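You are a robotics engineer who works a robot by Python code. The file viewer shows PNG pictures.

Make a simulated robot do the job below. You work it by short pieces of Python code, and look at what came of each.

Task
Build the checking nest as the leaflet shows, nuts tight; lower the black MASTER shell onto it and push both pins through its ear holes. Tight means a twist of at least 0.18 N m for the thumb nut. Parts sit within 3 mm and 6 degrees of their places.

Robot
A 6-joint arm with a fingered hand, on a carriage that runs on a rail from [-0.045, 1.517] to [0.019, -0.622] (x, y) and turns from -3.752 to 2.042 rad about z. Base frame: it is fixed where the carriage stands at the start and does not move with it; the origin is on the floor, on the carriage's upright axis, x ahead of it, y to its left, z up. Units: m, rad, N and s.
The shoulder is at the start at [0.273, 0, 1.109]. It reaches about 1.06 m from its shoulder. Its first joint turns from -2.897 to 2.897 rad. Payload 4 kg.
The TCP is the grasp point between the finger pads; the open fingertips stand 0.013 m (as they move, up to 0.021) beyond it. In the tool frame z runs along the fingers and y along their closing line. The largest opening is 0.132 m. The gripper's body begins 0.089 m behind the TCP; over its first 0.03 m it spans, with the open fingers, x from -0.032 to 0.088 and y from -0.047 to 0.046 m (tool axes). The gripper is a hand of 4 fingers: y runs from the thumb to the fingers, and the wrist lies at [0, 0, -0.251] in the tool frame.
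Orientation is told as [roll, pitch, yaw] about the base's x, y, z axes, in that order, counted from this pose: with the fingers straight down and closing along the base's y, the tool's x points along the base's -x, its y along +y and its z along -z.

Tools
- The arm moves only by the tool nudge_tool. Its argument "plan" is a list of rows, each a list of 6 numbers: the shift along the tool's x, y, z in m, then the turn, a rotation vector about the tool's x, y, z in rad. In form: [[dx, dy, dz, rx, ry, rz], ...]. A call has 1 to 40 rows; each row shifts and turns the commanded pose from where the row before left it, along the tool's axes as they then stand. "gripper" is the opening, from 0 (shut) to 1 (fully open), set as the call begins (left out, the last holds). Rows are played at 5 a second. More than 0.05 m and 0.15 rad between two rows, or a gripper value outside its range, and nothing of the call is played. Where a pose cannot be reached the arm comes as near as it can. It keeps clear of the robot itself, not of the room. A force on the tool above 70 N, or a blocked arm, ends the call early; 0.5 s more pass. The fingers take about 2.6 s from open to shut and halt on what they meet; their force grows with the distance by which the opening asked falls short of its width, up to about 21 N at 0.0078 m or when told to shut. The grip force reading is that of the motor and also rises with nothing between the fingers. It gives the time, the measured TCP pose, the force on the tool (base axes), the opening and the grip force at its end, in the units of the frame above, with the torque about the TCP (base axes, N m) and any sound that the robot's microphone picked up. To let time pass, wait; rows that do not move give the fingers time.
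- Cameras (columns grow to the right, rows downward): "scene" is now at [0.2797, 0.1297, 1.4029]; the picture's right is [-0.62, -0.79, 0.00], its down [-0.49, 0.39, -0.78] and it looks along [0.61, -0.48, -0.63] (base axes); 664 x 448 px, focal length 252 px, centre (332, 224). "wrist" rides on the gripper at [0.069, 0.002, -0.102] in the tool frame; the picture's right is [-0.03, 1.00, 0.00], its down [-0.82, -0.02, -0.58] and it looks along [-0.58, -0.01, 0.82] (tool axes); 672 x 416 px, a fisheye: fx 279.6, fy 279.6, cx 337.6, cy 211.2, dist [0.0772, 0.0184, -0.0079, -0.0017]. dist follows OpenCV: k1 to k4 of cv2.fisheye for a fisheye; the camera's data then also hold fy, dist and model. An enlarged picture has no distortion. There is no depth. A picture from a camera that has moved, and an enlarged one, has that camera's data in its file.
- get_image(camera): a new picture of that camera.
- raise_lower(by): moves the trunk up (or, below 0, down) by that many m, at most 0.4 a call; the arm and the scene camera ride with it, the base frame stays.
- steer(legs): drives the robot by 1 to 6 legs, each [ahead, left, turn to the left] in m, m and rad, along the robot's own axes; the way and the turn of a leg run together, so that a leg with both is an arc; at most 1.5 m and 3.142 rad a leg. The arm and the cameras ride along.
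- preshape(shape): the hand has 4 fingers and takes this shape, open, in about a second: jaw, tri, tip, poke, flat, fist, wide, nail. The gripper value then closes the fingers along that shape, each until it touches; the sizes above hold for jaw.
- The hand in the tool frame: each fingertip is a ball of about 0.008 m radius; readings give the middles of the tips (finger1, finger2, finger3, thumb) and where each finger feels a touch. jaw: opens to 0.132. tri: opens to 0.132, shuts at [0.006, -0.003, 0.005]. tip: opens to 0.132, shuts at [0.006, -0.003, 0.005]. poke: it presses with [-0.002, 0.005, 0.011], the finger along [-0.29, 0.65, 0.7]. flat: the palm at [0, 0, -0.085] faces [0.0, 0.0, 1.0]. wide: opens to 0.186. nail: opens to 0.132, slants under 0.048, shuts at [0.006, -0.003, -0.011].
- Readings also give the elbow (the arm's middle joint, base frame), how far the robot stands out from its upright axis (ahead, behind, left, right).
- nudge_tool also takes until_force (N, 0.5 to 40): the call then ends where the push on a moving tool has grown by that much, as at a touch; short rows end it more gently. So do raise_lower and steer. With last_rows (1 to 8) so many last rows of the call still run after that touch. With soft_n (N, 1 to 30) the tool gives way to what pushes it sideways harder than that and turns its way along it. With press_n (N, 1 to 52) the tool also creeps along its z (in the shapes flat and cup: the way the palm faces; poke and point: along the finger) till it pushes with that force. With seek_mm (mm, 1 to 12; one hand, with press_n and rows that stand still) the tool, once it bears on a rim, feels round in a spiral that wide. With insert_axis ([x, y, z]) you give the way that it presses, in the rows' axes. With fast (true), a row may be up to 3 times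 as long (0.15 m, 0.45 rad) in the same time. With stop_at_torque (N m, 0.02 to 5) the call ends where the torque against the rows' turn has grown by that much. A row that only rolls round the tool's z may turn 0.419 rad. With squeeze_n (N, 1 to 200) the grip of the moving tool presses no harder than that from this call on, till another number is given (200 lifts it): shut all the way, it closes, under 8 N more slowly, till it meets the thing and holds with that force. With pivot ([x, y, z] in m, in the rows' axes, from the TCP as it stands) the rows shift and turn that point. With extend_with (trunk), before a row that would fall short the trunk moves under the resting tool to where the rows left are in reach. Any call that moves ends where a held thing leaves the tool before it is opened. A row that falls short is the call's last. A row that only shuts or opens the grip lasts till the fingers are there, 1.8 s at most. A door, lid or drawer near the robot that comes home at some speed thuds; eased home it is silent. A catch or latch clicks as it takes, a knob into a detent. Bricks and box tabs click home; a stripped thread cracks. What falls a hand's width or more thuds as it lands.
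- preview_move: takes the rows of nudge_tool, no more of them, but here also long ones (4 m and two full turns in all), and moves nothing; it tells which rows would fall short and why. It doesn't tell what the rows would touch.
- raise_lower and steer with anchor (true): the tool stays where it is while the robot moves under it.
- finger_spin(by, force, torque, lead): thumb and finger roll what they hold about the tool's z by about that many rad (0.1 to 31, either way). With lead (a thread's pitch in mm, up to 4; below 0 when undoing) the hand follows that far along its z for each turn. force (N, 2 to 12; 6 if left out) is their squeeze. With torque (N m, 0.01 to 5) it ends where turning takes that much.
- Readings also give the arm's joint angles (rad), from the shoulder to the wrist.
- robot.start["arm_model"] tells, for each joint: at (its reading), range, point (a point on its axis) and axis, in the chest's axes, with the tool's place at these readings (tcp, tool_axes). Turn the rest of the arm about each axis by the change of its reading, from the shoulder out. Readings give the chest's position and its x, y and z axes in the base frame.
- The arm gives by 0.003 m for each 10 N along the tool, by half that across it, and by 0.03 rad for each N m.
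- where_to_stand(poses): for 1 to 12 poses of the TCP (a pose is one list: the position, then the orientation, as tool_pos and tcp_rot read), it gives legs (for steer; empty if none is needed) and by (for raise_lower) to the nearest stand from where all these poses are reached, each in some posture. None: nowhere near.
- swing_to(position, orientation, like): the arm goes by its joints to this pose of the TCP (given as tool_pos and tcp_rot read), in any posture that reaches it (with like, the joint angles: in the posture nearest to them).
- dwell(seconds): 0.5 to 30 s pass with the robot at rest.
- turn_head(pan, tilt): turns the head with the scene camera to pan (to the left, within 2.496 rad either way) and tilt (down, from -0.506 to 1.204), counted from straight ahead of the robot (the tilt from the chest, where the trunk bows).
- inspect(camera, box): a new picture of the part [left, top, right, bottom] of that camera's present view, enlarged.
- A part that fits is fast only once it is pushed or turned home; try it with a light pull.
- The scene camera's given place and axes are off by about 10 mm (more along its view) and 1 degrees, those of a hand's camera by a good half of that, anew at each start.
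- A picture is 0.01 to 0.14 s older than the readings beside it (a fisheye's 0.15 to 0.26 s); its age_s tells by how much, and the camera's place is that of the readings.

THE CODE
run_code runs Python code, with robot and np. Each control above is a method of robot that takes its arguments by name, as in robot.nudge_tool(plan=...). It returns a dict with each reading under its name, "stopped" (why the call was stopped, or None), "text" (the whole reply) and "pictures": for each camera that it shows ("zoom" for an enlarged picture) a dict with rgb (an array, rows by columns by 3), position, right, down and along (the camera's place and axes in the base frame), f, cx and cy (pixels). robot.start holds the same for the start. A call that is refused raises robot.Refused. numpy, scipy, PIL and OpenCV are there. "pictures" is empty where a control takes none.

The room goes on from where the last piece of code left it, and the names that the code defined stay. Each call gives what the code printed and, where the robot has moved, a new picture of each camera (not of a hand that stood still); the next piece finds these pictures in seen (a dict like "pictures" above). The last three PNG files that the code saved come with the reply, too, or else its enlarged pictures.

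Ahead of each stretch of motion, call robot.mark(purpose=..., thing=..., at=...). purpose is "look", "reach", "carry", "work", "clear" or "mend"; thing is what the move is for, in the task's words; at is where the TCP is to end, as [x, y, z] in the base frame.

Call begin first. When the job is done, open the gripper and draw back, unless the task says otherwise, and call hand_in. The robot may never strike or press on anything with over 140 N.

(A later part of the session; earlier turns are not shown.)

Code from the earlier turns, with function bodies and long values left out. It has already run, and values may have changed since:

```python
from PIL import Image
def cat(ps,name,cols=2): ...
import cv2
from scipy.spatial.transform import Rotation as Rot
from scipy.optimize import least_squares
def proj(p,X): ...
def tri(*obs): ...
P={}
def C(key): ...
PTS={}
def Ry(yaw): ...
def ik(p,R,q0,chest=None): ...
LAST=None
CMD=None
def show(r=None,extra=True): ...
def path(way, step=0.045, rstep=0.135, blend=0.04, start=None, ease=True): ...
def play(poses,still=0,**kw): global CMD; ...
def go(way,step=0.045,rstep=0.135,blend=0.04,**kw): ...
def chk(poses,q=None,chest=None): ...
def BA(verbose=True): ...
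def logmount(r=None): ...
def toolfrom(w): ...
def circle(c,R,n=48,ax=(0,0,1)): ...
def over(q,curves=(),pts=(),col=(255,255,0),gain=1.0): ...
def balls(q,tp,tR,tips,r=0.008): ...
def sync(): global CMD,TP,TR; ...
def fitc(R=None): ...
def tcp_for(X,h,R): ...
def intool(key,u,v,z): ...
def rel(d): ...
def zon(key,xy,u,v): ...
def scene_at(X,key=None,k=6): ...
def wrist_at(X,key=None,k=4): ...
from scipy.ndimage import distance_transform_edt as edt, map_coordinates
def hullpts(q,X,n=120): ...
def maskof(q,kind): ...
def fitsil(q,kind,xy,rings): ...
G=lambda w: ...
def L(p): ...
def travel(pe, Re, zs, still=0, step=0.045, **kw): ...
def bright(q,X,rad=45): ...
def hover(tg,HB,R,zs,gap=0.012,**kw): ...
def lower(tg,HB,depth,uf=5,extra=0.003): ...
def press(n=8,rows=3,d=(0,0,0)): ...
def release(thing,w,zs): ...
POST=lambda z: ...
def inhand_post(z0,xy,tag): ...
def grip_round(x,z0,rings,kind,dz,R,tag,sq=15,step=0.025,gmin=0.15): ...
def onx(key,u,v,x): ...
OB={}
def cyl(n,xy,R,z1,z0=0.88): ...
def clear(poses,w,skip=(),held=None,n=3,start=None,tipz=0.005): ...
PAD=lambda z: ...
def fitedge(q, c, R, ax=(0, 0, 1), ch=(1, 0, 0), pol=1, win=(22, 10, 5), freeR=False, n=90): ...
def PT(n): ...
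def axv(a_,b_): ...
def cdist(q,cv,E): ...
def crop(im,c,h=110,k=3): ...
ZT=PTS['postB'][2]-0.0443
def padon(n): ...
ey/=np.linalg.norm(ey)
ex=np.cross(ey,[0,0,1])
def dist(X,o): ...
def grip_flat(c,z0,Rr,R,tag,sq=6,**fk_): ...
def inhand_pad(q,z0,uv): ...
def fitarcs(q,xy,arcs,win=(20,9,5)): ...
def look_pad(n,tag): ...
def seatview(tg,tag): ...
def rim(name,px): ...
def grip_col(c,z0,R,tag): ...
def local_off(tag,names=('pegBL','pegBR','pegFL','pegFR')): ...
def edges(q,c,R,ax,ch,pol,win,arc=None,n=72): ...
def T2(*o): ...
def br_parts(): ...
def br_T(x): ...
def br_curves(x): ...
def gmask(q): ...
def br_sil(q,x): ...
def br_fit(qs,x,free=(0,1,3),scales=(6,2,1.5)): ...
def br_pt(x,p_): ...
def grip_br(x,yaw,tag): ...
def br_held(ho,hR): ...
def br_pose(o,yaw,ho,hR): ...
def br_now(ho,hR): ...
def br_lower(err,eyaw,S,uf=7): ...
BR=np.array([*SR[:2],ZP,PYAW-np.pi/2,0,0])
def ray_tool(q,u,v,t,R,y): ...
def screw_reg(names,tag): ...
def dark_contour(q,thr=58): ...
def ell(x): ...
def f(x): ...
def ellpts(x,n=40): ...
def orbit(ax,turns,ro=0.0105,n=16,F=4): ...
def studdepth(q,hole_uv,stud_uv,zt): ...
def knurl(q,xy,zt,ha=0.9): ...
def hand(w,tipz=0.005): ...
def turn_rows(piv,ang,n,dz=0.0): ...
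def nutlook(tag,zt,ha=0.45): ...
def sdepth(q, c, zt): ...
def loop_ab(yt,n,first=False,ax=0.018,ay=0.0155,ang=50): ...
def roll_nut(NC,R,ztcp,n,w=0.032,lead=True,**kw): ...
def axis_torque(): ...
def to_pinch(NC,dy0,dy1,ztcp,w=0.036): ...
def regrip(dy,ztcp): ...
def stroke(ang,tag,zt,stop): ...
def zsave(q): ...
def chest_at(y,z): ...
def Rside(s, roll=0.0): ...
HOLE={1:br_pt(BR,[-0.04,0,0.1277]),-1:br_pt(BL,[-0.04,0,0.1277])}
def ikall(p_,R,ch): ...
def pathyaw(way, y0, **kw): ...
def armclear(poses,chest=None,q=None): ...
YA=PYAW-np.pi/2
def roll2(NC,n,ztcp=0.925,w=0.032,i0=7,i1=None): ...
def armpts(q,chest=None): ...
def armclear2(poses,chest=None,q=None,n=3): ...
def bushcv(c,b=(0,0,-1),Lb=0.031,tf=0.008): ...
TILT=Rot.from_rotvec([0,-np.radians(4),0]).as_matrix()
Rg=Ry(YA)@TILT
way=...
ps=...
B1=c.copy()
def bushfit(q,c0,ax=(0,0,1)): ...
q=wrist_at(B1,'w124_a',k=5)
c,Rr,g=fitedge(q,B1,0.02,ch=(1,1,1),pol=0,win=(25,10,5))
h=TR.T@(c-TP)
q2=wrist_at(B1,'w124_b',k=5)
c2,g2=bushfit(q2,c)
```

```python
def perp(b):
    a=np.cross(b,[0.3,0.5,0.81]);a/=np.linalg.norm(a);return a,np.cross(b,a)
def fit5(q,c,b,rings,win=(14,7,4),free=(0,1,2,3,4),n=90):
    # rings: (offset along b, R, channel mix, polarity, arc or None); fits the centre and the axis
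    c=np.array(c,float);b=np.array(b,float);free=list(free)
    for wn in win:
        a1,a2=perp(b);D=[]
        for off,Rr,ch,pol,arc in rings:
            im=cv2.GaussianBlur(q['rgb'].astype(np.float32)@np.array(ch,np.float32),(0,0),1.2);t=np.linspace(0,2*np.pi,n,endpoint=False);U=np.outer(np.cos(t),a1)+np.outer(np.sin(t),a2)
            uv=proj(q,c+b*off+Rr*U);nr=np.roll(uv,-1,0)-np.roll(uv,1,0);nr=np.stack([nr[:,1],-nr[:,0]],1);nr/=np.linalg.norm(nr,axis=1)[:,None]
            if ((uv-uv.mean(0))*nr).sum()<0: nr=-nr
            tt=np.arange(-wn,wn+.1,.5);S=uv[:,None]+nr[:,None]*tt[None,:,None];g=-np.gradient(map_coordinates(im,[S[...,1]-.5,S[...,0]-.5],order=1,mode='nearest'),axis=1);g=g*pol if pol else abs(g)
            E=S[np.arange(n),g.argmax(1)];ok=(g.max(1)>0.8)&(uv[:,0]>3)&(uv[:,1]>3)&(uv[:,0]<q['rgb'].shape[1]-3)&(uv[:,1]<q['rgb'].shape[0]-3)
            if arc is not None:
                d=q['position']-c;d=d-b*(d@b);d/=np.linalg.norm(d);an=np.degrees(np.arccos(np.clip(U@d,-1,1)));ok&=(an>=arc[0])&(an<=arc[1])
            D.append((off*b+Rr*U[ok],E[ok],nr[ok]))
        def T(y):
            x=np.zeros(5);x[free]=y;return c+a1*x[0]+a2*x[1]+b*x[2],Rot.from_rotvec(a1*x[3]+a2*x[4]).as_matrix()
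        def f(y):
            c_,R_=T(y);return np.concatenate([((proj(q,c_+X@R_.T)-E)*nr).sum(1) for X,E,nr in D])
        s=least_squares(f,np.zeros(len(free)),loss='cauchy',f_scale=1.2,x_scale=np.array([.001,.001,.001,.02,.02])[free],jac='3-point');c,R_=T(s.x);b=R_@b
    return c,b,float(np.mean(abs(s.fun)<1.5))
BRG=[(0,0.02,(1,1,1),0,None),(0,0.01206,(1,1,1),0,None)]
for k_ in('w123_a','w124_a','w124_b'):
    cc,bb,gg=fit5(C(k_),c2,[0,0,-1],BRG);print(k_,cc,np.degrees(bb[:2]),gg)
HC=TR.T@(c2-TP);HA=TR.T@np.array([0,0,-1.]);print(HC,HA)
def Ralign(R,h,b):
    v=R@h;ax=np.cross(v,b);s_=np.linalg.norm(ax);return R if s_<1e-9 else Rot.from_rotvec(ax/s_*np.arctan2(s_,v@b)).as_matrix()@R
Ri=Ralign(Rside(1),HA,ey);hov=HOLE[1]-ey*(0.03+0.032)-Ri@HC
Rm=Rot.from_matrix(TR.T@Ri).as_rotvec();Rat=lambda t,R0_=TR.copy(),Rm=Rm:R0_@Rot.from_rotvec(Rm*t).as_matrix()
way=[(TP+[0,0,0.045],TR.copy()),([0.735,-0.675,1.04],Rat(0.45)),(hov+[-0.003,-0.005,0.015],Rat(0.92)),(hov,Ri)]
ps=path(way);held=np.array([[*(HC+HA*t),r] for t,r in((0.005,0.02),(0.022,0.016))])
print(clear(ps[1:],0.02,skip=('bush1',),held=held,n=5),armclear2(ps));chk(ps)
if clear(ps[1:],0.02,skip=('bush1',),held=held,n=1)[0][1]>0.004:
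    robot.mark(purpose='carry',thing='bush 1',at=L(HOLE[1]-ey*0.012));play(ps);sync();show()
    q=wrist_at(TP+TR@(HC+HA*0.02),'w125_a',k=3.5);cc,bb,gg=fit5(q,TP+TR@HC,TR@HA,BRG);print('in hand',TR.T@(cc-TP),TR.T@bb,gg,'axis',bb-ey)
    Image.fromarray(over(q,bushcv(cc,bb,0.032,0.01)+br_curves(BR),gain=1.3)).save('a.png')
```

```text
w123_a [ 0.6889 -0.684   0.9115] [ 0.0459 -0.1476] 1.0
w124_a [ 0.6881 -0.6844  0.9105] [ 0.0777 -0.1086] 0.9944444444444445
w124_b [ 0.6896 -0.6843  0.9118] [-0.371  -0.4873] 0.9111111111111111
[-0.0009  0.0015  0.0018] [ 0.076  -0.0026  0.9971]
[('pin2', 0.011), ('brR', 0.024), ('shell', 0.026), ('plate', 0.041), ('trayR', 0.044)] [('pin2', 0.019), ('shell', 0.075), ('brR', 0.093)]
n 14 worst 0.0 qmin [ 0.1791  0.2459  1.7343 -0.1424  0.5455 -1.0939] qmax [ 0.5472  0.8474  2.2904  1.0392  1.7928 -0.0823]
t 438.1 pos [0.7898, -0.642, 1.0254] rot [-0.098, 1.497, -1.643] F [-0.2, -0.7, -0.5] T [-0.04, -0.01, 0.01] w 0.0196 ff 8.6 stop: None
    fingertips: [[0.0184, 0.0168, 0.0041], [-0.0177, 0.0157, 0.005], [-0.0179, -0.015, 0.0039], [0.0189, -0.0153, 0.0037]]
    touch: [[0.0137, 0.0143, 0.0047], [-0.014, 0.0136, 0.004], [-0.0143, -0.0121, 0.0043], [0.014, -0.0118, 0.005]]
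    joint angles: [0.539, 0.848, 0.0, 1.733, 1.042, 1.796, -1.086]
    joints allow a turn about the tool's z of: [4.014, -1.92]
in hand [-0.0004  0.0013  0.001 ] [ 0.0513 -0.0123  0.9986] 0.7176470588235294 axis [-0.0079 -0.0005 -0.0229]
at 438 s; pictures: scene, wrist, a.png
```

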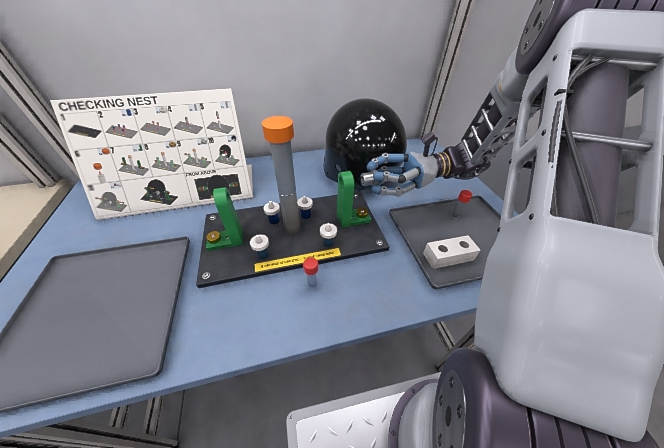

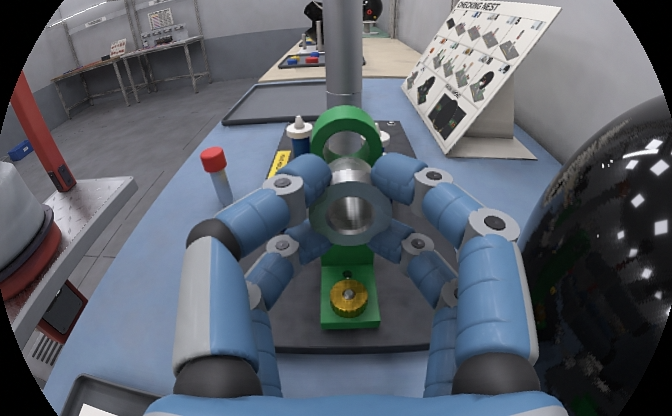

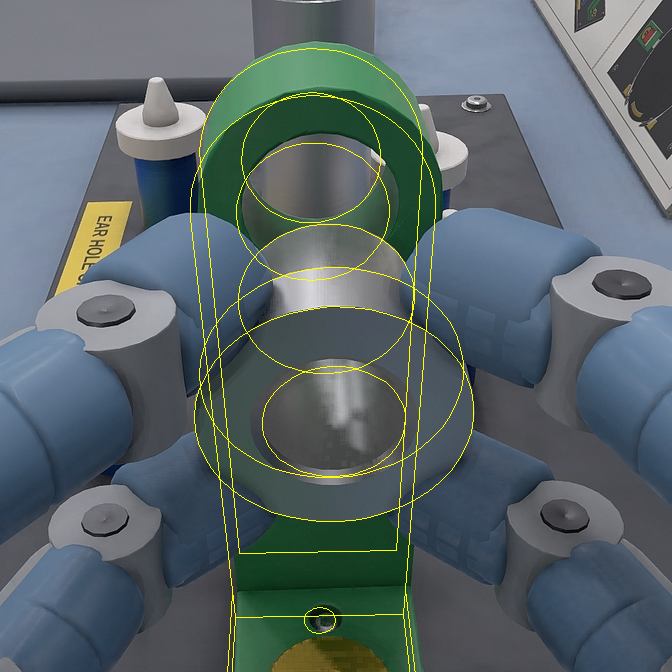

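```python
def holefit(q,h0,b,Rh=0.0153):
    GR=(-1,2,-1)
    return fit5(q,h0,b,[(0,Rh,GR,-1,(0,85)),(0.024,0.024,GR,1,(0,80)),(0,0.024,GR,1,(75,100))],win=(16,8,4),free=(0,1,2))
q=wrist_at(HOLE[1]+[0,-0.005,0],'w126_a',k=6)
for Rh in(0.015,0.0153,0.0156,0.016):
    h,_,g=holefit(q,HOLE[1],ey,Rh);print(Rh,h-HOLE[1],g)
s=scene_at(HOLE[1]-ey*0.03,'s126_a',k=6)
def holecv(h,b,Rh=0.0155): return [circle(h,Rh,ax=b),circle(h,0.024,ax=b),circle(h+b*0.024,0.024,ax=b),circle(h+b*0.024,Rh,ax=b)]
h,_,g=holefit(q,HOLE[1],ey,0.0156)
S=cv2.resize(over(s,holecv(HOLE[1],ey)+bushcv(cc,bb,0.032,0.01),gain=1.3)[112:336,166:498],None,fx=3,fy=3,interpolation=cv2.INTER_CUBIC)[:, 162:834]
S0=cv2.resize(over(s,gain=1.3)[112:336,166:498],None,fx=3,fy=3,interpolation=cv2.INTER_CUBIC)[:, 162:834]
cat([over(q,gain=1.3),over(q,holecv(h,ey)+bushcv(cc,bb,0.032,0.01),gain=1.3),S0,S],'a.png')
```

```text
0.015 [0.0011 0.0033 0.0003] 0.6629213483146067
0.0153 [0.0015 0.001  0.0011] 0.6666666666666666
0.0156 [0.0014 0.0007 0.001 ] 0.6021505376344086
0.016 [ 0.0011 -0.0017  0.0017] 0.6206896551724138
at 438 s; pictures: a.png
```

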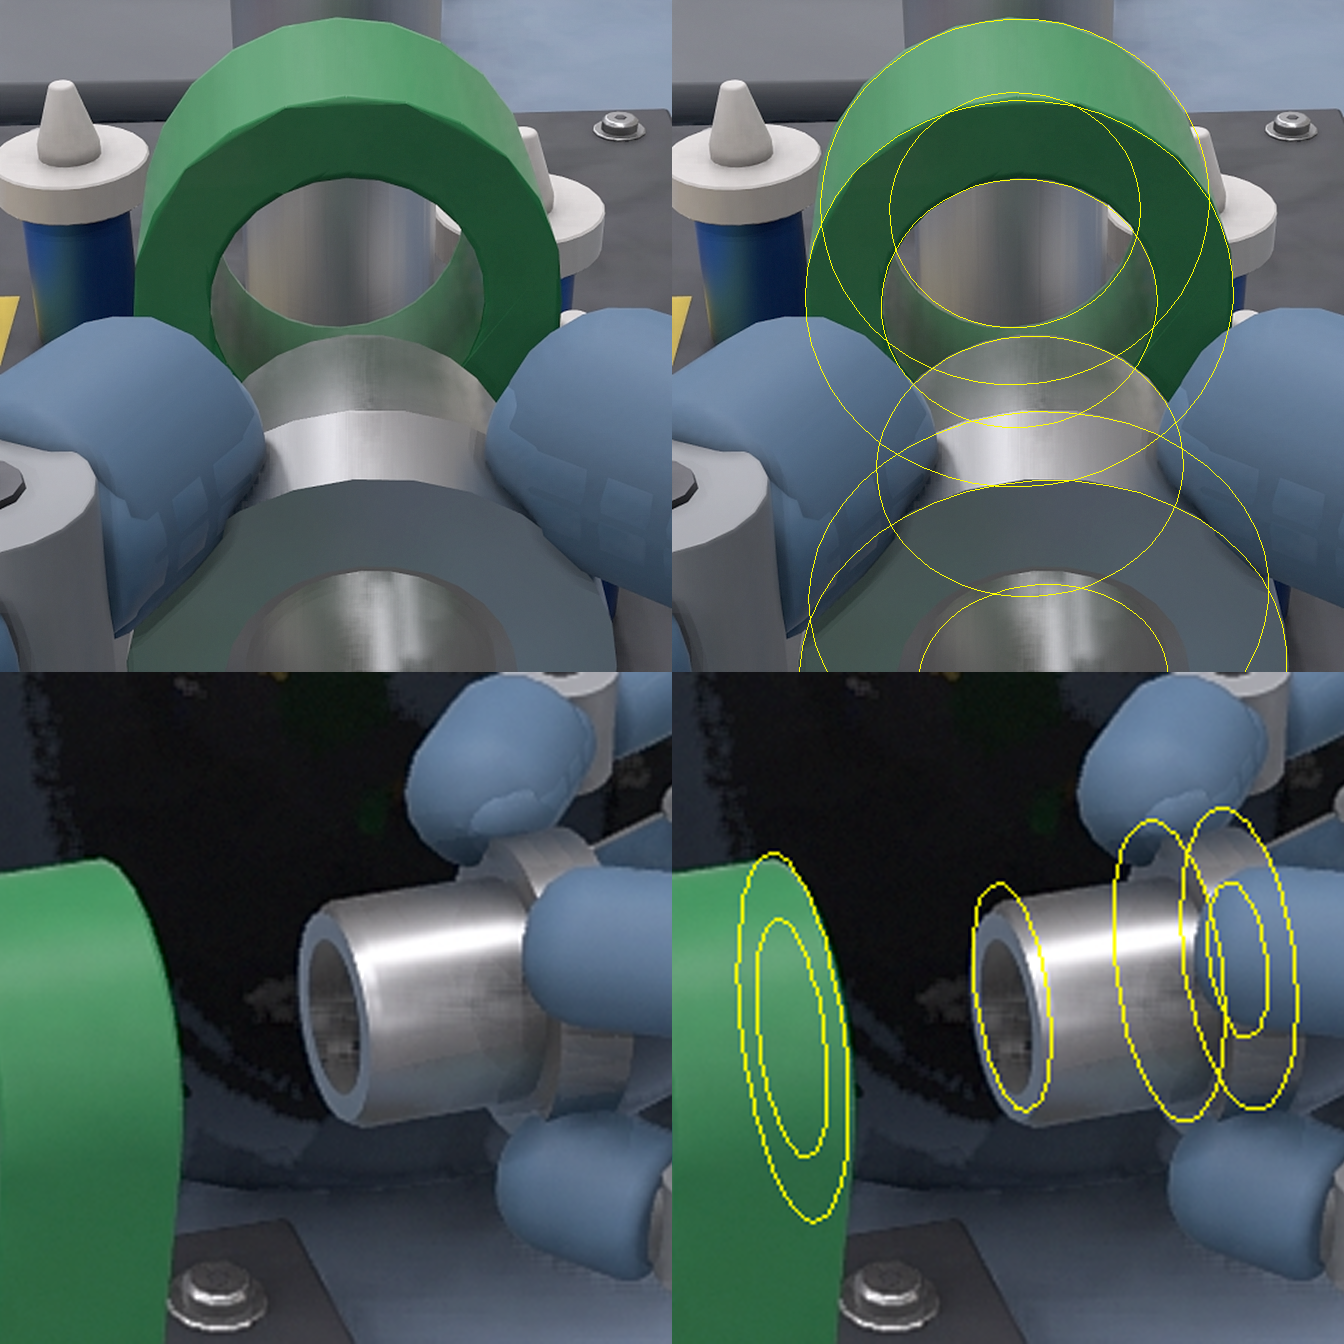

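```python
HR=HOLE[1]+[0.0014,0.0005,0.0011];HC=TR.T@(cc-TP);HA=TR.T@bb;LB=0.033
Ri=Ralign(TR,HA,ey)
go([(HR-ey*(0.004+LB)-Ri@HC,Ri)],step=0.02);sync();show(extra=False)
q=wrist_at(TP+TR@(HC+HA*0.018),'w127_a',k=4.5);cc,bb,gg=fit5(q,TP+TR@HC,TR@HA,BRG+[(0.01,0.02,(1,1,1),0,(0,30))],win=(8,4));print('in hand',TR.T@(cc-TP),TR.T@bb,gg,'axis',bb-ey)
GR=(-1,2,-1);h,_,g=fit5(q,HR,ey,[(0,0.0156,GR,-1,(0,50)),(0.024,0.024,GR,1,(0,70)),(0,0.024,(0,1,0),-1,(0,50))],win=(10,5,4),free=(0,1,2));print(h-HR,g,'end vs hole',cc+bb*LB-h)
s=scene_at(HR-ey*0.015,'s127_a',k=6)
crop3=lambda im:cv2.resize(im[112:336,220:444],None,fx=3,fy=3,interpolation=cv2.INTER_CUBIC)
cat([over(q,holecv(h,ey)+bushcv(cc,bb,0.032,0.01),gain=1.3),crop3(over(s,gain=1.3))],'a.png')
```

```text
t 439.0 pos [0.7867, -0.6153, 1.0241] rot [-0.037, 1.517, -1.582] F [0.3, 0.4, -0.7] T [-0.01, -0.03, 0.0] w 0.0199 ff 8.9 stop: None
in hand [-0.0003  0.0009  0.0007] [0.0418 0.0082 0.9991] 0.7837837837837838 axis [ 0.0135  0.0002 -0.0128]
[-0.0008 -0.0011 -0.0011] 0.7294117647058823 end vs hole [ 0.0004 -0.0034 -0.0003]
at 439 s; pictures: scene, wrist, a.png
```

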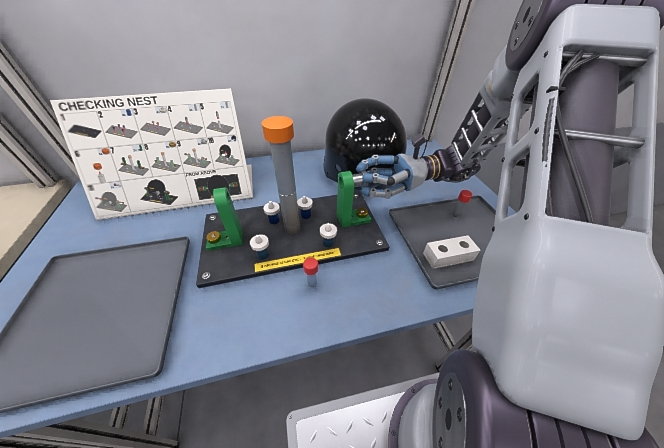

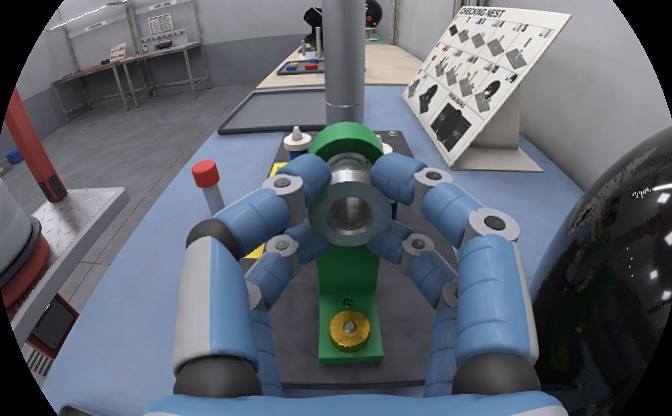

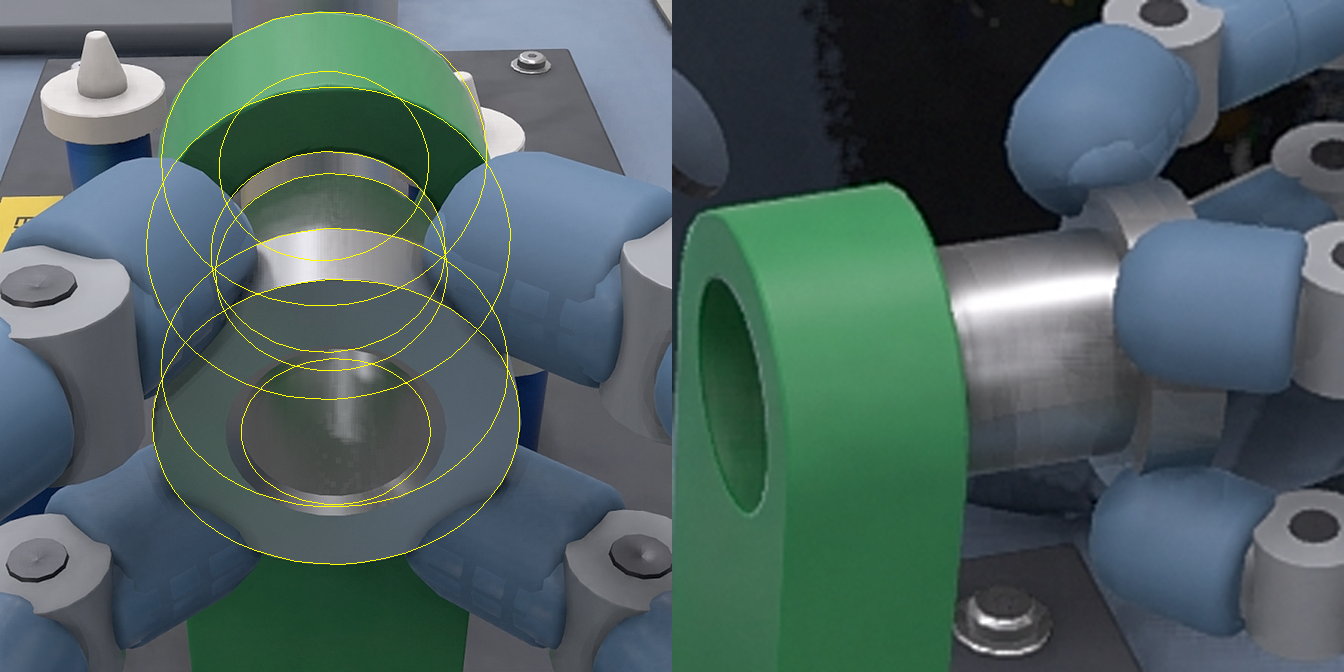

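```python
HR=h.copy();e=cc+bb*LB-HR;lat=e-ey*(e@ey);p0=TP.copy()
robot.mark(purpose='work',thing='bush 1',at=L(TP+ey*0.025))
play([rel(ey*t-lat*0.7) for t in(0.003,0.007,0.011,0.015,0.019,0.023,0.0265)],until_force=6);sync();show();print('moved',(TP-p0)@ey)
q=wrist_at(TP+TR@(HC+HA*0.018),'w128_a',k=4.5);cc,bb,gg=fit5(q,TP+TR@HC,TR@HA,BRG+[(0.01,0.02,(1,1,1),0,(0,30))],win=(12,8,4));print('in hand',TR.T@(cc-TP),TR.T@bb,gg,'axis',bb-ey,'flange face vs hole',cc-HR)
s=scene_at(HR-ey*0.005,'s128_a',k=6)
cat([over(q,bushcv(cc,bb,0.032,0.01),gain=1.3),crop3(over(s,gain=1.3))],'a.png')
```

```text
t 441.1 pos [0.7863, -0.5937, 1.0245] rot [-0.045, 1.518, -1.588] F [0.3, -3.3, -1.9] T [0.01, 0.0, 0.09] w 0.021 ff 8.9 stop: stopped in row 7: the force on the tool changed by as much as was asked; the commanded pose now lies on the row's line, as far along as the tool got
    fingertips: [[0.0184, 0.0168, 0.0041], [-0.0176, 0.0161, 0.0041], [-0.0181, -0.0151, 0.0036], [0.0179, -0.0153, 0.0038]]
    touch: [[0.0142, 0.014, 0.0047], [-0.014, 0.0134, 0.0035], [-0.0143, -0.0126, 0.0036], [0.015, -0.014, 0.0065]]
    joint angles: [0.468, 0.822, 0.0, 1.819, 1.105, 1.754, -1.124]
    joints allow a turn about the tool's z of: [4.014, -1.745]
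    stopped in row 7: the force on the tool changed by as much as was asked; the commanded pose now lies on the row's line, as far along as the tool got
moved 0.02171804780016064
in hand [-0.0003  0.001   0.0005] [ 0.0485 -0.0007  0.9988] 0.746031746031746 axis [ 0.002   0.     -0.0058] flange face vs hole [ 0.0005 -0.0149  0.0003]
at 441 s; pictures: scene, wrist, a.png
```

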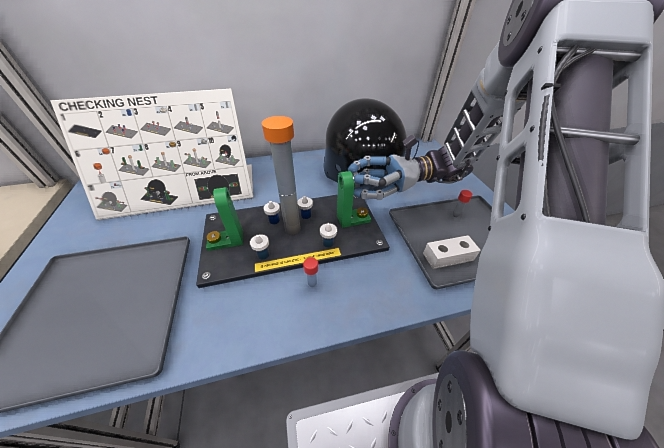

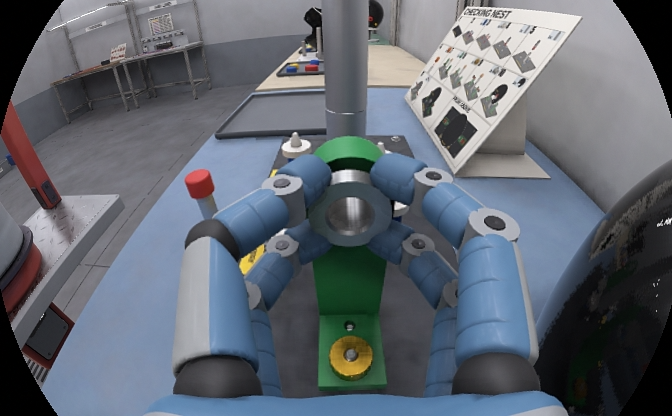

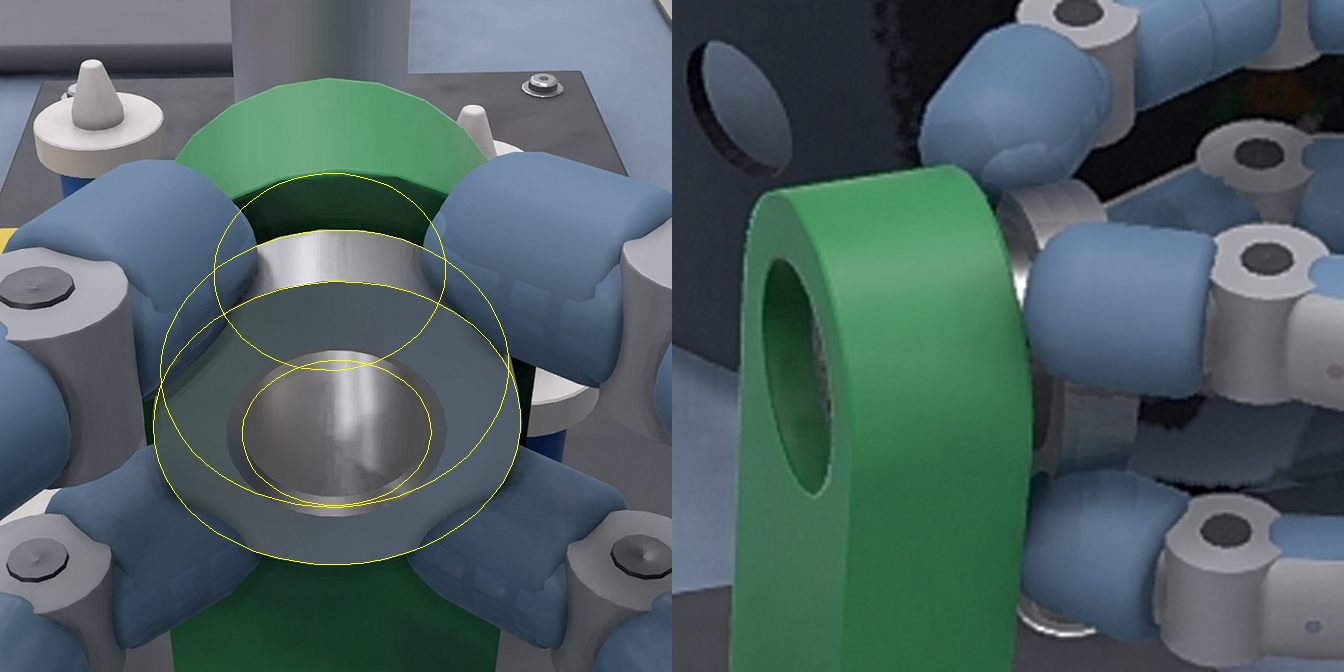

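```python
def push_home(cface,b,thing,yt=0.016,uf=8,back=0.018,depth=0.009,wopen=0.034):
    R=TR.copy();tip=np.array([-0.018,0,0.0135]);a=cface-b*0.004-R@tip
    robot.mark(purpose='work',thing=thing,at=L(cface+b*0.004-R@tip))
    play([],still=1,gripper=G(wopen),squeeze_n=200);sync()
    play([rel(-b*back*0.5),rel(-b*back)]);
    play([((CMD[0]+a)/2-b*0.001,R),(a,R)],gripper=G(2*yt-0.016));sync();print('tips vs face',TP+TR@tip-cface,LAST['fingertips'])
    play([(a+b*t,R) for t in np.arange(0.004,0.0041+depth+0.002,0.003)],until_force=uf);sync();print('tips vs face',TP+TR@tip-cface,'F',LAST['contact_force'],LAST['stopped'],[l for l in LAST['text'].split('\n') if 'sound' in l or 'hear' in l])
push_home(cc,ey,'bush 1');show()
q=wrist_at(HR-ey*0.005,'w129_a',k=4.5);c3,b3,g3=fit5(q,HR-ey*0.010,ey,BRG+[(0.01,0.02,(1,1,1),0,(0,50))],win=(20,8,4),free=(0,1,2));print(c3-HR,g3)
s=scene_at(HR-ey*0.005,'s129_a',k=6)
cat([over(q,bushcv(c3,ey,0.032,0.01),gain=1.3),crop3(over(s,gain=1.3))],'a.png')
```

```text
tips vs face [-0.0007 -0.0041 -0.0013] [[0.0182, 0.0162, 0.0048], [-0.0179, 0.016, 0.0049], [-0.0179, -0.0158, 0.0048], [0.0177, -0.0165, 0.0053]]
tips vs face [-0.0003  0.0094  0.0007] F [-0.5, -0.2, -0.4] None []
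t 445.7 pos [0.7899, -0.5977, 1.0431] rot [-0.049, 1.518, -1.594] F [-0.5, -0.2, -0.4] T [0.0, 0.04, 0.01] w 0.0145 ff 0.1 stop: None
    fingertips: [[0.0182, 0.0162, 0.0048], [-0.0179, 0.016, 0.0049], [-0.0179, -0.0158, 0.0048], [0.0178, -0.0161, 0.0056]]
    joint angles: [0.473, 0.792, 0.0, 1.81, 1.108, 1.772, -1.091]
    joints allow a turn about the tool's z of: [4.014, -1.92]
[-0.0005 -0.0105 -0.0016] 0.2911392405063291
at 446 s; pictures: scene, wrist, a.png
```

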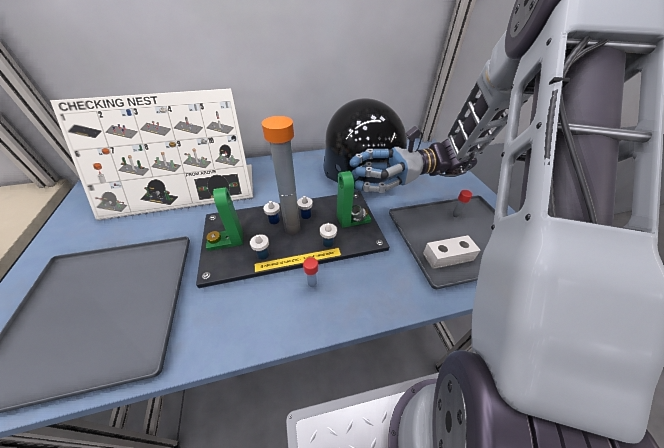

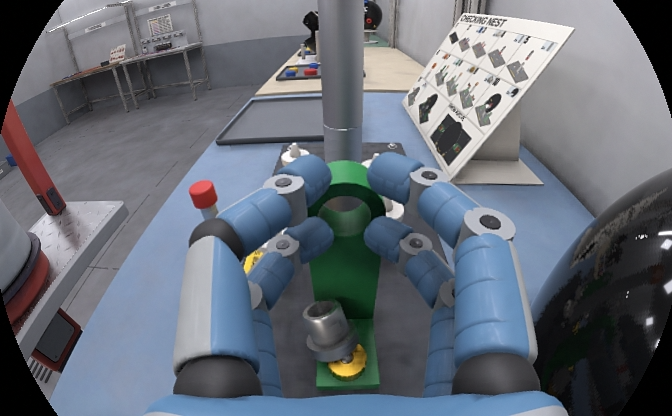

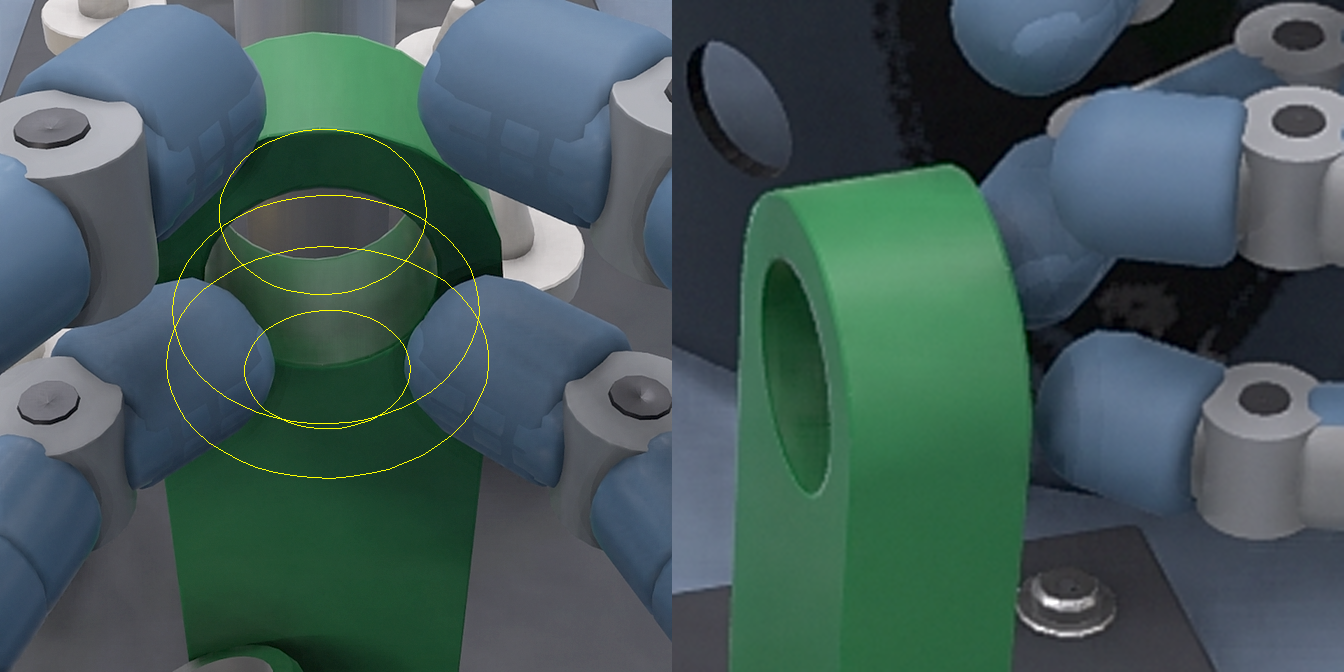

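```python
Xb=np.array([0.778,-0.61,0.93])
q=wrist_at(Xb,'w130_a',k=6);s=scene_at(Xb,'s130_a',k=6)
cat([over(q,gain=1.5),crop3(over(s,gain=1.5))],'a.png')
print(q['position'],s['position'])
```

```text
[ 0.7894 -0.6978  1.1283] [ 0.3188 -0.4248  1.3746]
at 446 s; pictures: a.png
```

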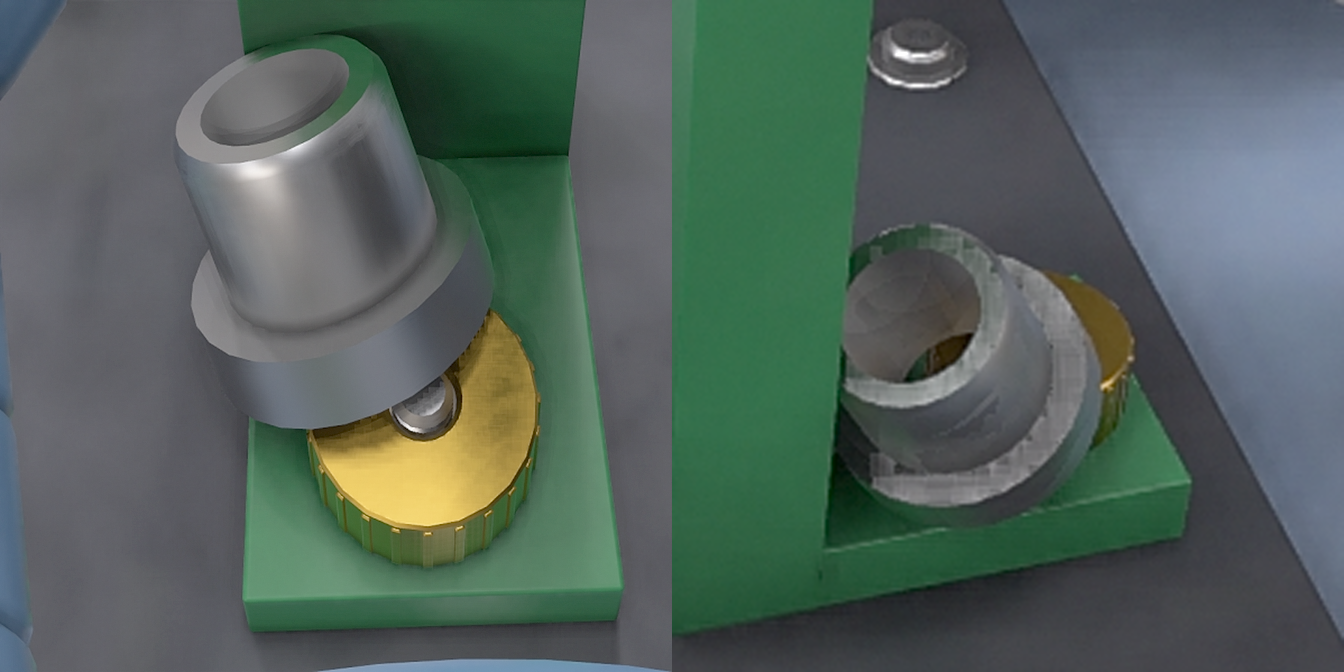

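```python
E0,r0=tri((q,272,103),(s,299.3,216));F0,r1=tri((q,342,258),(s,317.7,238));b0=(E0-F0)/np.linalg.norm(E0-F0);print(E0,r0,F0,r1,b0,np.linalg.norm(E0-F0))
W3=(1,1,1)
cc,bb,gg=fit5(q,F0-b0*0.01,b0,[(0.033,0.0103,W3,0,None),(0.033,0.0135,W3,0,None),(0.01,0.02,W3,0,(0,110)),(0,0.02,W3,0,(0,75))],win=(20,12,6,4));print(cc,bb,gg,np.degrees(np.arccos(bb[2])))
def bushcv2(c,b): return [circle(c,0.02,ax=b),circle(c+b*0.01,0.02,ax=b),circle(c+b*0.01,0.015,ax=b),circle(c+b*0.033,0.0135,ax=b),circle(c+b*0.033,0.0103,ax=b)]
cat([over(q,bushcv2(cc,bb),gain=1.5),crop3(over(s,bushcv2(cc,bb),gain=1.5))],'a.png')
X=np.vstack([circle(cc+bb*t,r,ax=bb) for t,r in((0,0.02),(0.01,0.02),(0.031,0.015))])
for k in('brR','brR_foot','nutR','plate'): print(k,dist(X,OB[k]).min())
```

```text
[ 0.7686 -0.5905  0.9471] [0.0005, 0.0005] [ 0.7767 -0.6018  0.9258] [0.0019, 0.0019] [-0.3214  0.4436  0.8366] 0.02541613868861099
[ 0.7795 -0.6017  0.9145] [-0.3129  0.4072  0.8581] 0.43805309734513276 30.89994867167128
brR -0.003223868656638264
brR_foot -0.0029808679754899045
nutR 0.0002121183088256151
plate 0.009019132024510157
at 446 s; pictures: a.png
```

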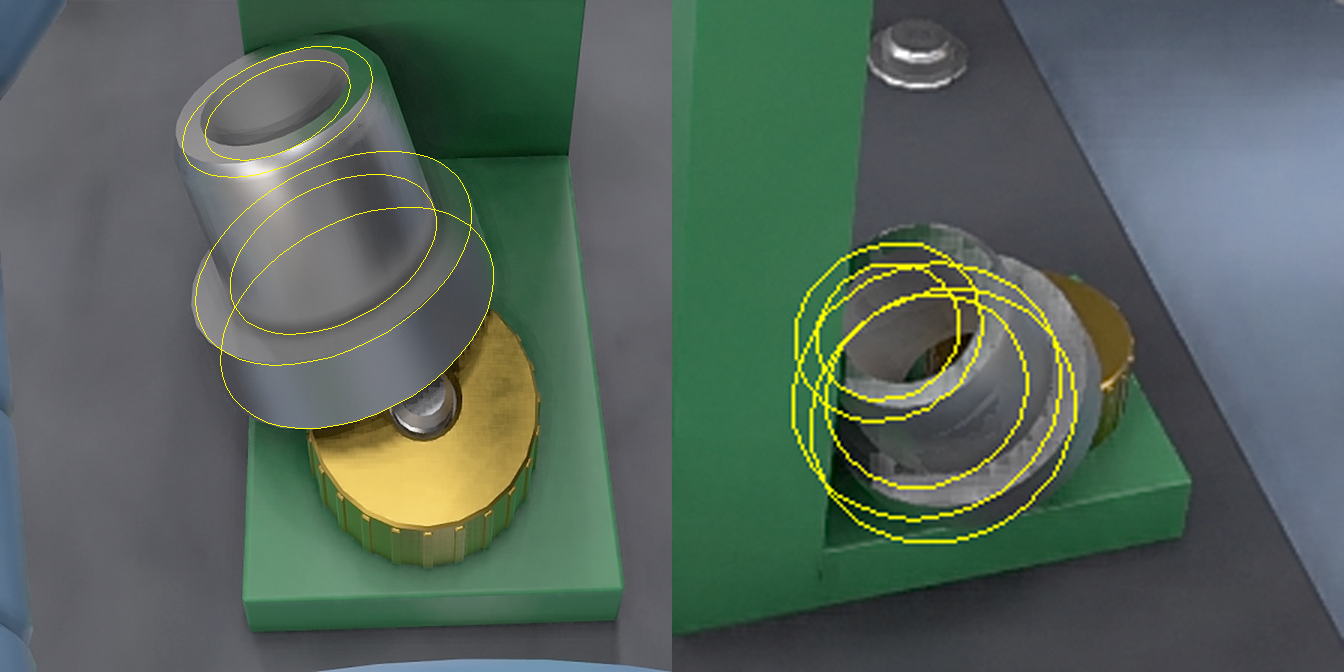

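```python
BC=np.array([0.7797,-0.6031,0.9175]);BB=np.array([-0.318,0.385,0.867]);BB/=np.linalg.norm(BB)
from scipy.spatial import cKDTree
def bushpts(c,b): return np.vstack([circle(c+b*t,r,36,ax=b) for t,r in[(0,0.02),(0.005,0.02),(0.01,0.02),(0.01,0.017)]+[(t,0.015) for t in np.arange(0.012,0.033,0.003)]+[(0.034,0.0135),(0.034,0.0105)]])
OB['bush1']=('p',cKDTree(bushpts(BC,BB)))
def pickR(phi,psi=0.0):
    u=Rot.from_rotvec([0,0,psi]).as_matrix()@ey;d=np.cross(u,BB);d/=np.linalg.norm(d);n=np.cross(d,u);n/=np.linalg.norm(n)
    z=np.cos(phi)*u-np.sin(phi)*n;x=np.sin(phi)*u+np.cos(phi)*n;return np.stack([x,np.cross(z,x),z],1)
PU=np.array([0.018,0,0.005])
for ph in(65,70,75,80):
  for ps_ in(-10,0,10):
    R=pickR(np.radians(ph),np.radians(ps_));p=BC+BB*0.023-R@PU
    print(ph,ps_,'alpha',round(np.degrees(np.arccos(R[:,2]@BB))),clear([(p-R[:,2]*0.03,R),(p,R)],0.044,n=4),clear([(p,R),(p,R)],0.026,skip=('bush1',),n=3))
```

```text
65 -10 alpha 135 [('nutR', 0.005), ('bush1', 0.006), ('plate', 0.007), ('studR', 0.009)] [('nutR', 0.001), ('studR', 0.003), ('brR_foot', 0.004)]
65 0 alpha 132 [('nutR', 0.003), ('bush1', 0.006), ('brR', 0.007), ('brR_foot', 0.007)] [('nutR', -0.0), ('studR', 0.002), ('brR_foot', 0.002)]
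65 10 alpha 129 [('brR', 0.002), ('nutR', 0.003), ('brR_foot', 0.004), ('bush1', 0.006)] [('nutR', -0.002), ('brR_foot', 0.001), ('studR', 0.002)]
70 -10 alpha 140 [('bush1', 0.006), ('nutR', 0.008), ('plate', 0.01), ('studR', 0.011)] [('nutR', 0.004), ('studR', 0.006), ('brR_foot', 0.007)]
70 0 alpha 137 [('nutR', 0.006), ('bush1', 0.006), ('brR', 0.007), ('brR_foot', 0.009)] [('nutR', 0.002), ('studR', 0.004), ('brR_foot', 0.005)]
70 10 alpha 134 [('brR', 0.002), ('nutR', 0.005), ('bush1', 0.006), ('brR_foot', 0.007)] [('nutR', 0.001), ('brR', 0.003), ('studR', 0.003)]
75 -10 alpha 145 [('bush1', 0.006), ('nutR', 0.01), ('brR', 0.011), ('plate', 0.013)] [('nutR', 0.007), ('brR', 0.008), ('studR', 0.009)]
75 0 alpha 142 [('bush1', 0.006), ('brR', 0.007), ('nutR', 0.009), ('brR_foot', 0.012)] [('nutR', 0.005), ('studR', 0.006), ('brR', 0.007)]
75 10 alpha 139 [('brR', 0.002), ('bush1', 0.006), ('nutR', 0.007), ('brR_foot', 0.009)] [('brR', 0.003), ('nutR', 0.003), ('studR', 0.005)]
80 -10 alpha 150 [('bush1', 0.006), ('brR', 0.01), ('nutR', 0.013), ('studR', 0.016)] [('brR', 0.008), ('nutR', 0.009), ('studR', 0.011)]
80 0 alpha 147 [('bush1', 0.006), ('brR', 0.007), ('nutR', 0.011), ('brR_foot', 0.014)] [('brR', 0.007), ('nutR', 0.008), ('studR', 0.009)]
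80 10 alpha 144 [('brR', 0.001), ('bush1', 0.006), ('nutR', 0.01), ('brR_foot', 0.012)] [('brR', 0.002), ('nutR', 0.006), ('studR', 0.008)]
at 446 s; pictures: none, as the robot has not moved
```

```python
sync();Rp=pickR(np.radians(72),np.radians(-5));pp=BC+BB*0.023-Rp@PU
Rm=Rot.from_matrix(TR.T@Rp).as_rotvec();Rat=lambda t,R0_=TR.copy(),Rm=Rm:R0_@Rot.from_rotvec(Rm*t).as_matrix()
way=[(TP+[-0.005,-0.03,0],Rat(0.12)),([0.762,-0.635,0.985],Rat(0.9)),(pp-Rp[:,2]*0.028,Rp)]
ps=path(way,blend=0.03);cl=clear(ps,0.044,n=5);print(cl,armclear2(ps));qs=chk(ps)
# placing and second grip
Rl=Ralign(Rp,Rp.T@BB,ey);Rl=Rot.from_rotvec(ey*np.arcsin((Rl[:,1]@[0,0,1])*np.sign(Rl[:,1]@ex))).as_matrix()@Rl;print(Rl.round(3))
PL=np.array([0.622,-0.635,ZT+0.0205]);pl=PL-Rl@PU;print(clear([(pl,Rl),(pl,Rl)],0.044,skip=('bush1',),n=3),'lowest',((pl+hand(0.044)[:,:3]@Rl.T)[:,2]-hand(0.044)[:,3]).min()-ZT,armclear2([(pl,Rl)],q=qs[-1]),ik(pl,Rl,qs[-1]))
if cl[0][1]>0.004:
    robot.mark(purpose='mend',thing='bush 1',at=L(pp));play(ps,gripper=G(0.044));sync();show(extra=False)
    q=wrist_at(BC+BB*0.02,'w133_a',k=5);s=scene_at(BC+BB*0.02,'s133_a',k=6)
    cat([over(q,bushcv2(BC,BB),gain=1.5),crop3(over(s,bushcv2(BC,BB),gain=1.5))],'a.png')
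```

```text
[('bush1', 0.015), ('brR', 0.017), ('shell', 0.031), ('nutR', 0.033), ('studR', 0.034)] [('pin2', 0.047), ('shell', 0.071), ('brR', 0.096)]
n 11 worst 0.0 qmin [ 0.2605  0.2804  1.8163  0.9471  0.4451 -1.2025] qmax [ 0.5243  0.7623  2.3219  1.0775  1.7278 -1.0913]
[[-0.019  1.     0.023]
 [ 0.635  0.029 -0.772]
 [-0.772  0.    -0.635]]
[('plate', 0.006), ('pin1', 0.018), ('pegFR_pad', 0.048)] lowest 0.011499999999999955 [('pin1', 0.041), ('pegFR_cone', 0.072), ('pegFR_pad', 0.073)] (array([-0.4317,  0.5128,  0.    ,  2.4501,  2.0949, -0.9623, -1.7713]), 3.031124424972991e-13)
t 448.4 pos [0.7636, -0.6216, 0.961] rot [0.385, 0.294, -1.513] F [0.4, 0.6, -0.2] T [-0.01, 0.02, 0.01] w 0.0422 ff 0.0 stop: None
at 448 s; pictures: scene, wrist, a.png
```

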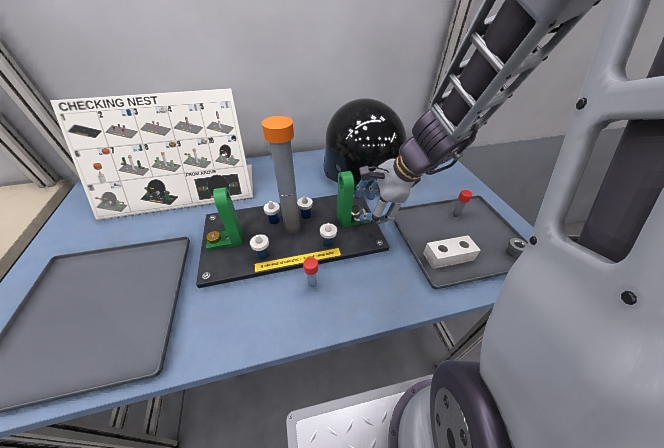

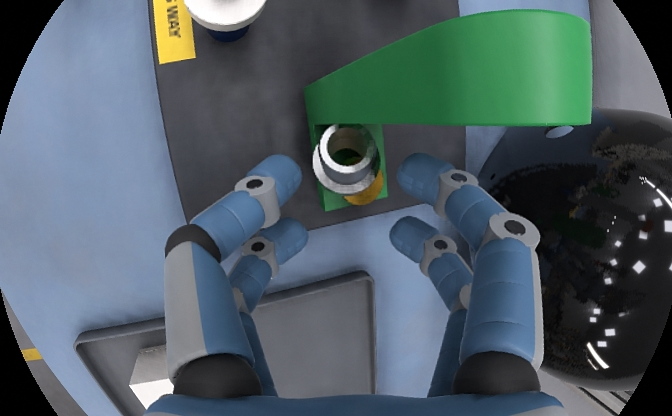

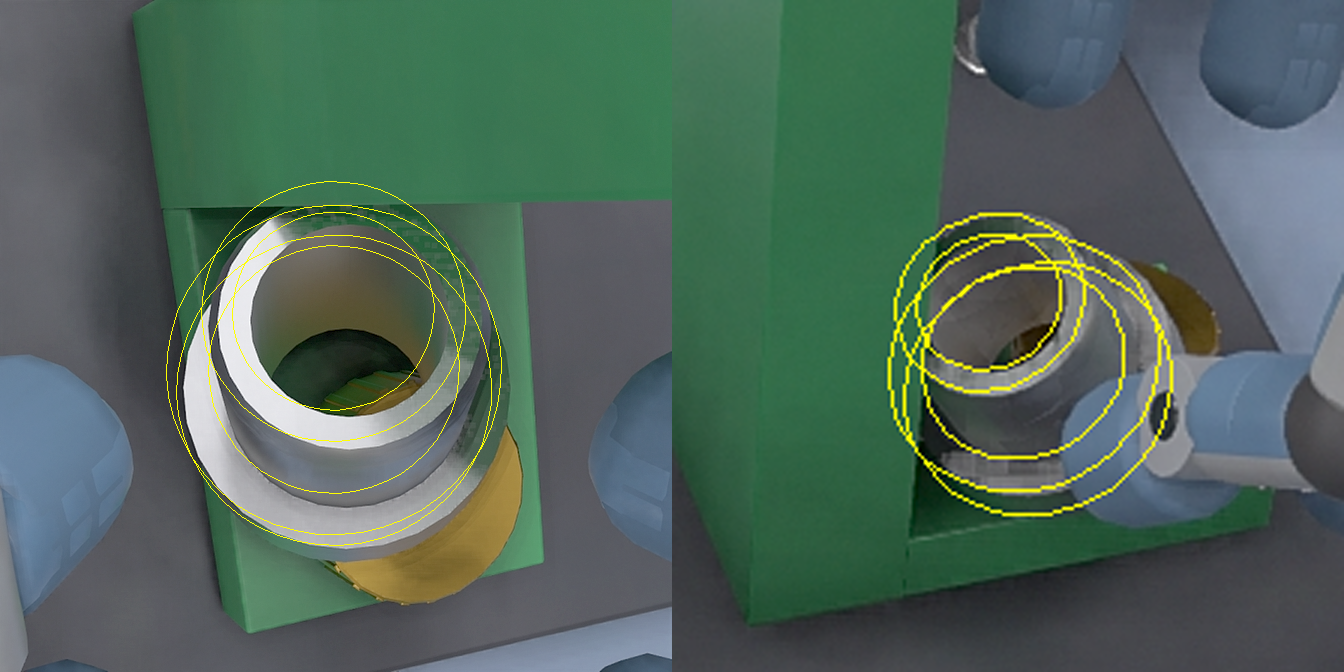

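```python
cc,bb,gg=fit5(q,BC+[0.001,-0.0015,0],BB,[(0.034,0.0103,W3,0,None),(0.034,0.0135,W3,0,None),(0.01,0.02,W3,0,(60,180))],win=(20,12,6,4),free=(0,1,3,4));print(cc,bb,gg,cc+bb*0.023-(BC+BB*0.023))
im0=over(q,bushcv2(cc,bb),gain=1.5)
if np.linalg.norm(cc+bb*0.023-(BC+BB*0.023))<0.004 and bb@BB>0.99:
    BC,BB=cc,bb;Rp=pickR(np.radians(72),np.radians(-5));pp=BC+BB*0.0225-Rp@PU
    go([(pp,Rp)],step=0.015);sync();show(extra=False)
    q=wrist_at(BC+BB*0.02,'w134_a',k=4.5);cc,bb,gg=fit5(q,BC,BB,[(0.034,0.0103,W3,0,None),(0.034,0.0135,W3,0,None),(0.01,0.02,W3,0,(60,180))],win=(20,12,6,4),free=(0,1,3,4));print(cc,bb,gg,'pinch off',TR.T@(cc+bb*0.0225-TP)-PU)
    s=scene_at(BC+BB*0.02,'s134_a',k=6)
    cat([over(q,bushcv2(cc,bb),gain=1.5),crop3(over(s,gain=1.5))],'a.png')
else: Image.fromarray(im0).save('a.png')
```

```text
[ 0.7814 -0.6059  0.9183] [-0.3162  0.429   0.8461] 0.6608695652173913 [ 0.0017 -0.0018  0.0003]
t 449.3 pos [0.7727, -0.6147, 0.9366] rot [0.4, 0.288, -1.507] F [0.0, -0.1, -0.7] T [0.01, 0.01, 0.01] w 0.0422 ff 0.1 stop: None
[ 0.7815 -0.6053  0.918 ] [-0.3115  0.422   0.8514] 0.6933962264150944 pinch off [-0.0017  0.0005  0.0014]
at 449 s; pictures: scene, wrist, a.png
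```

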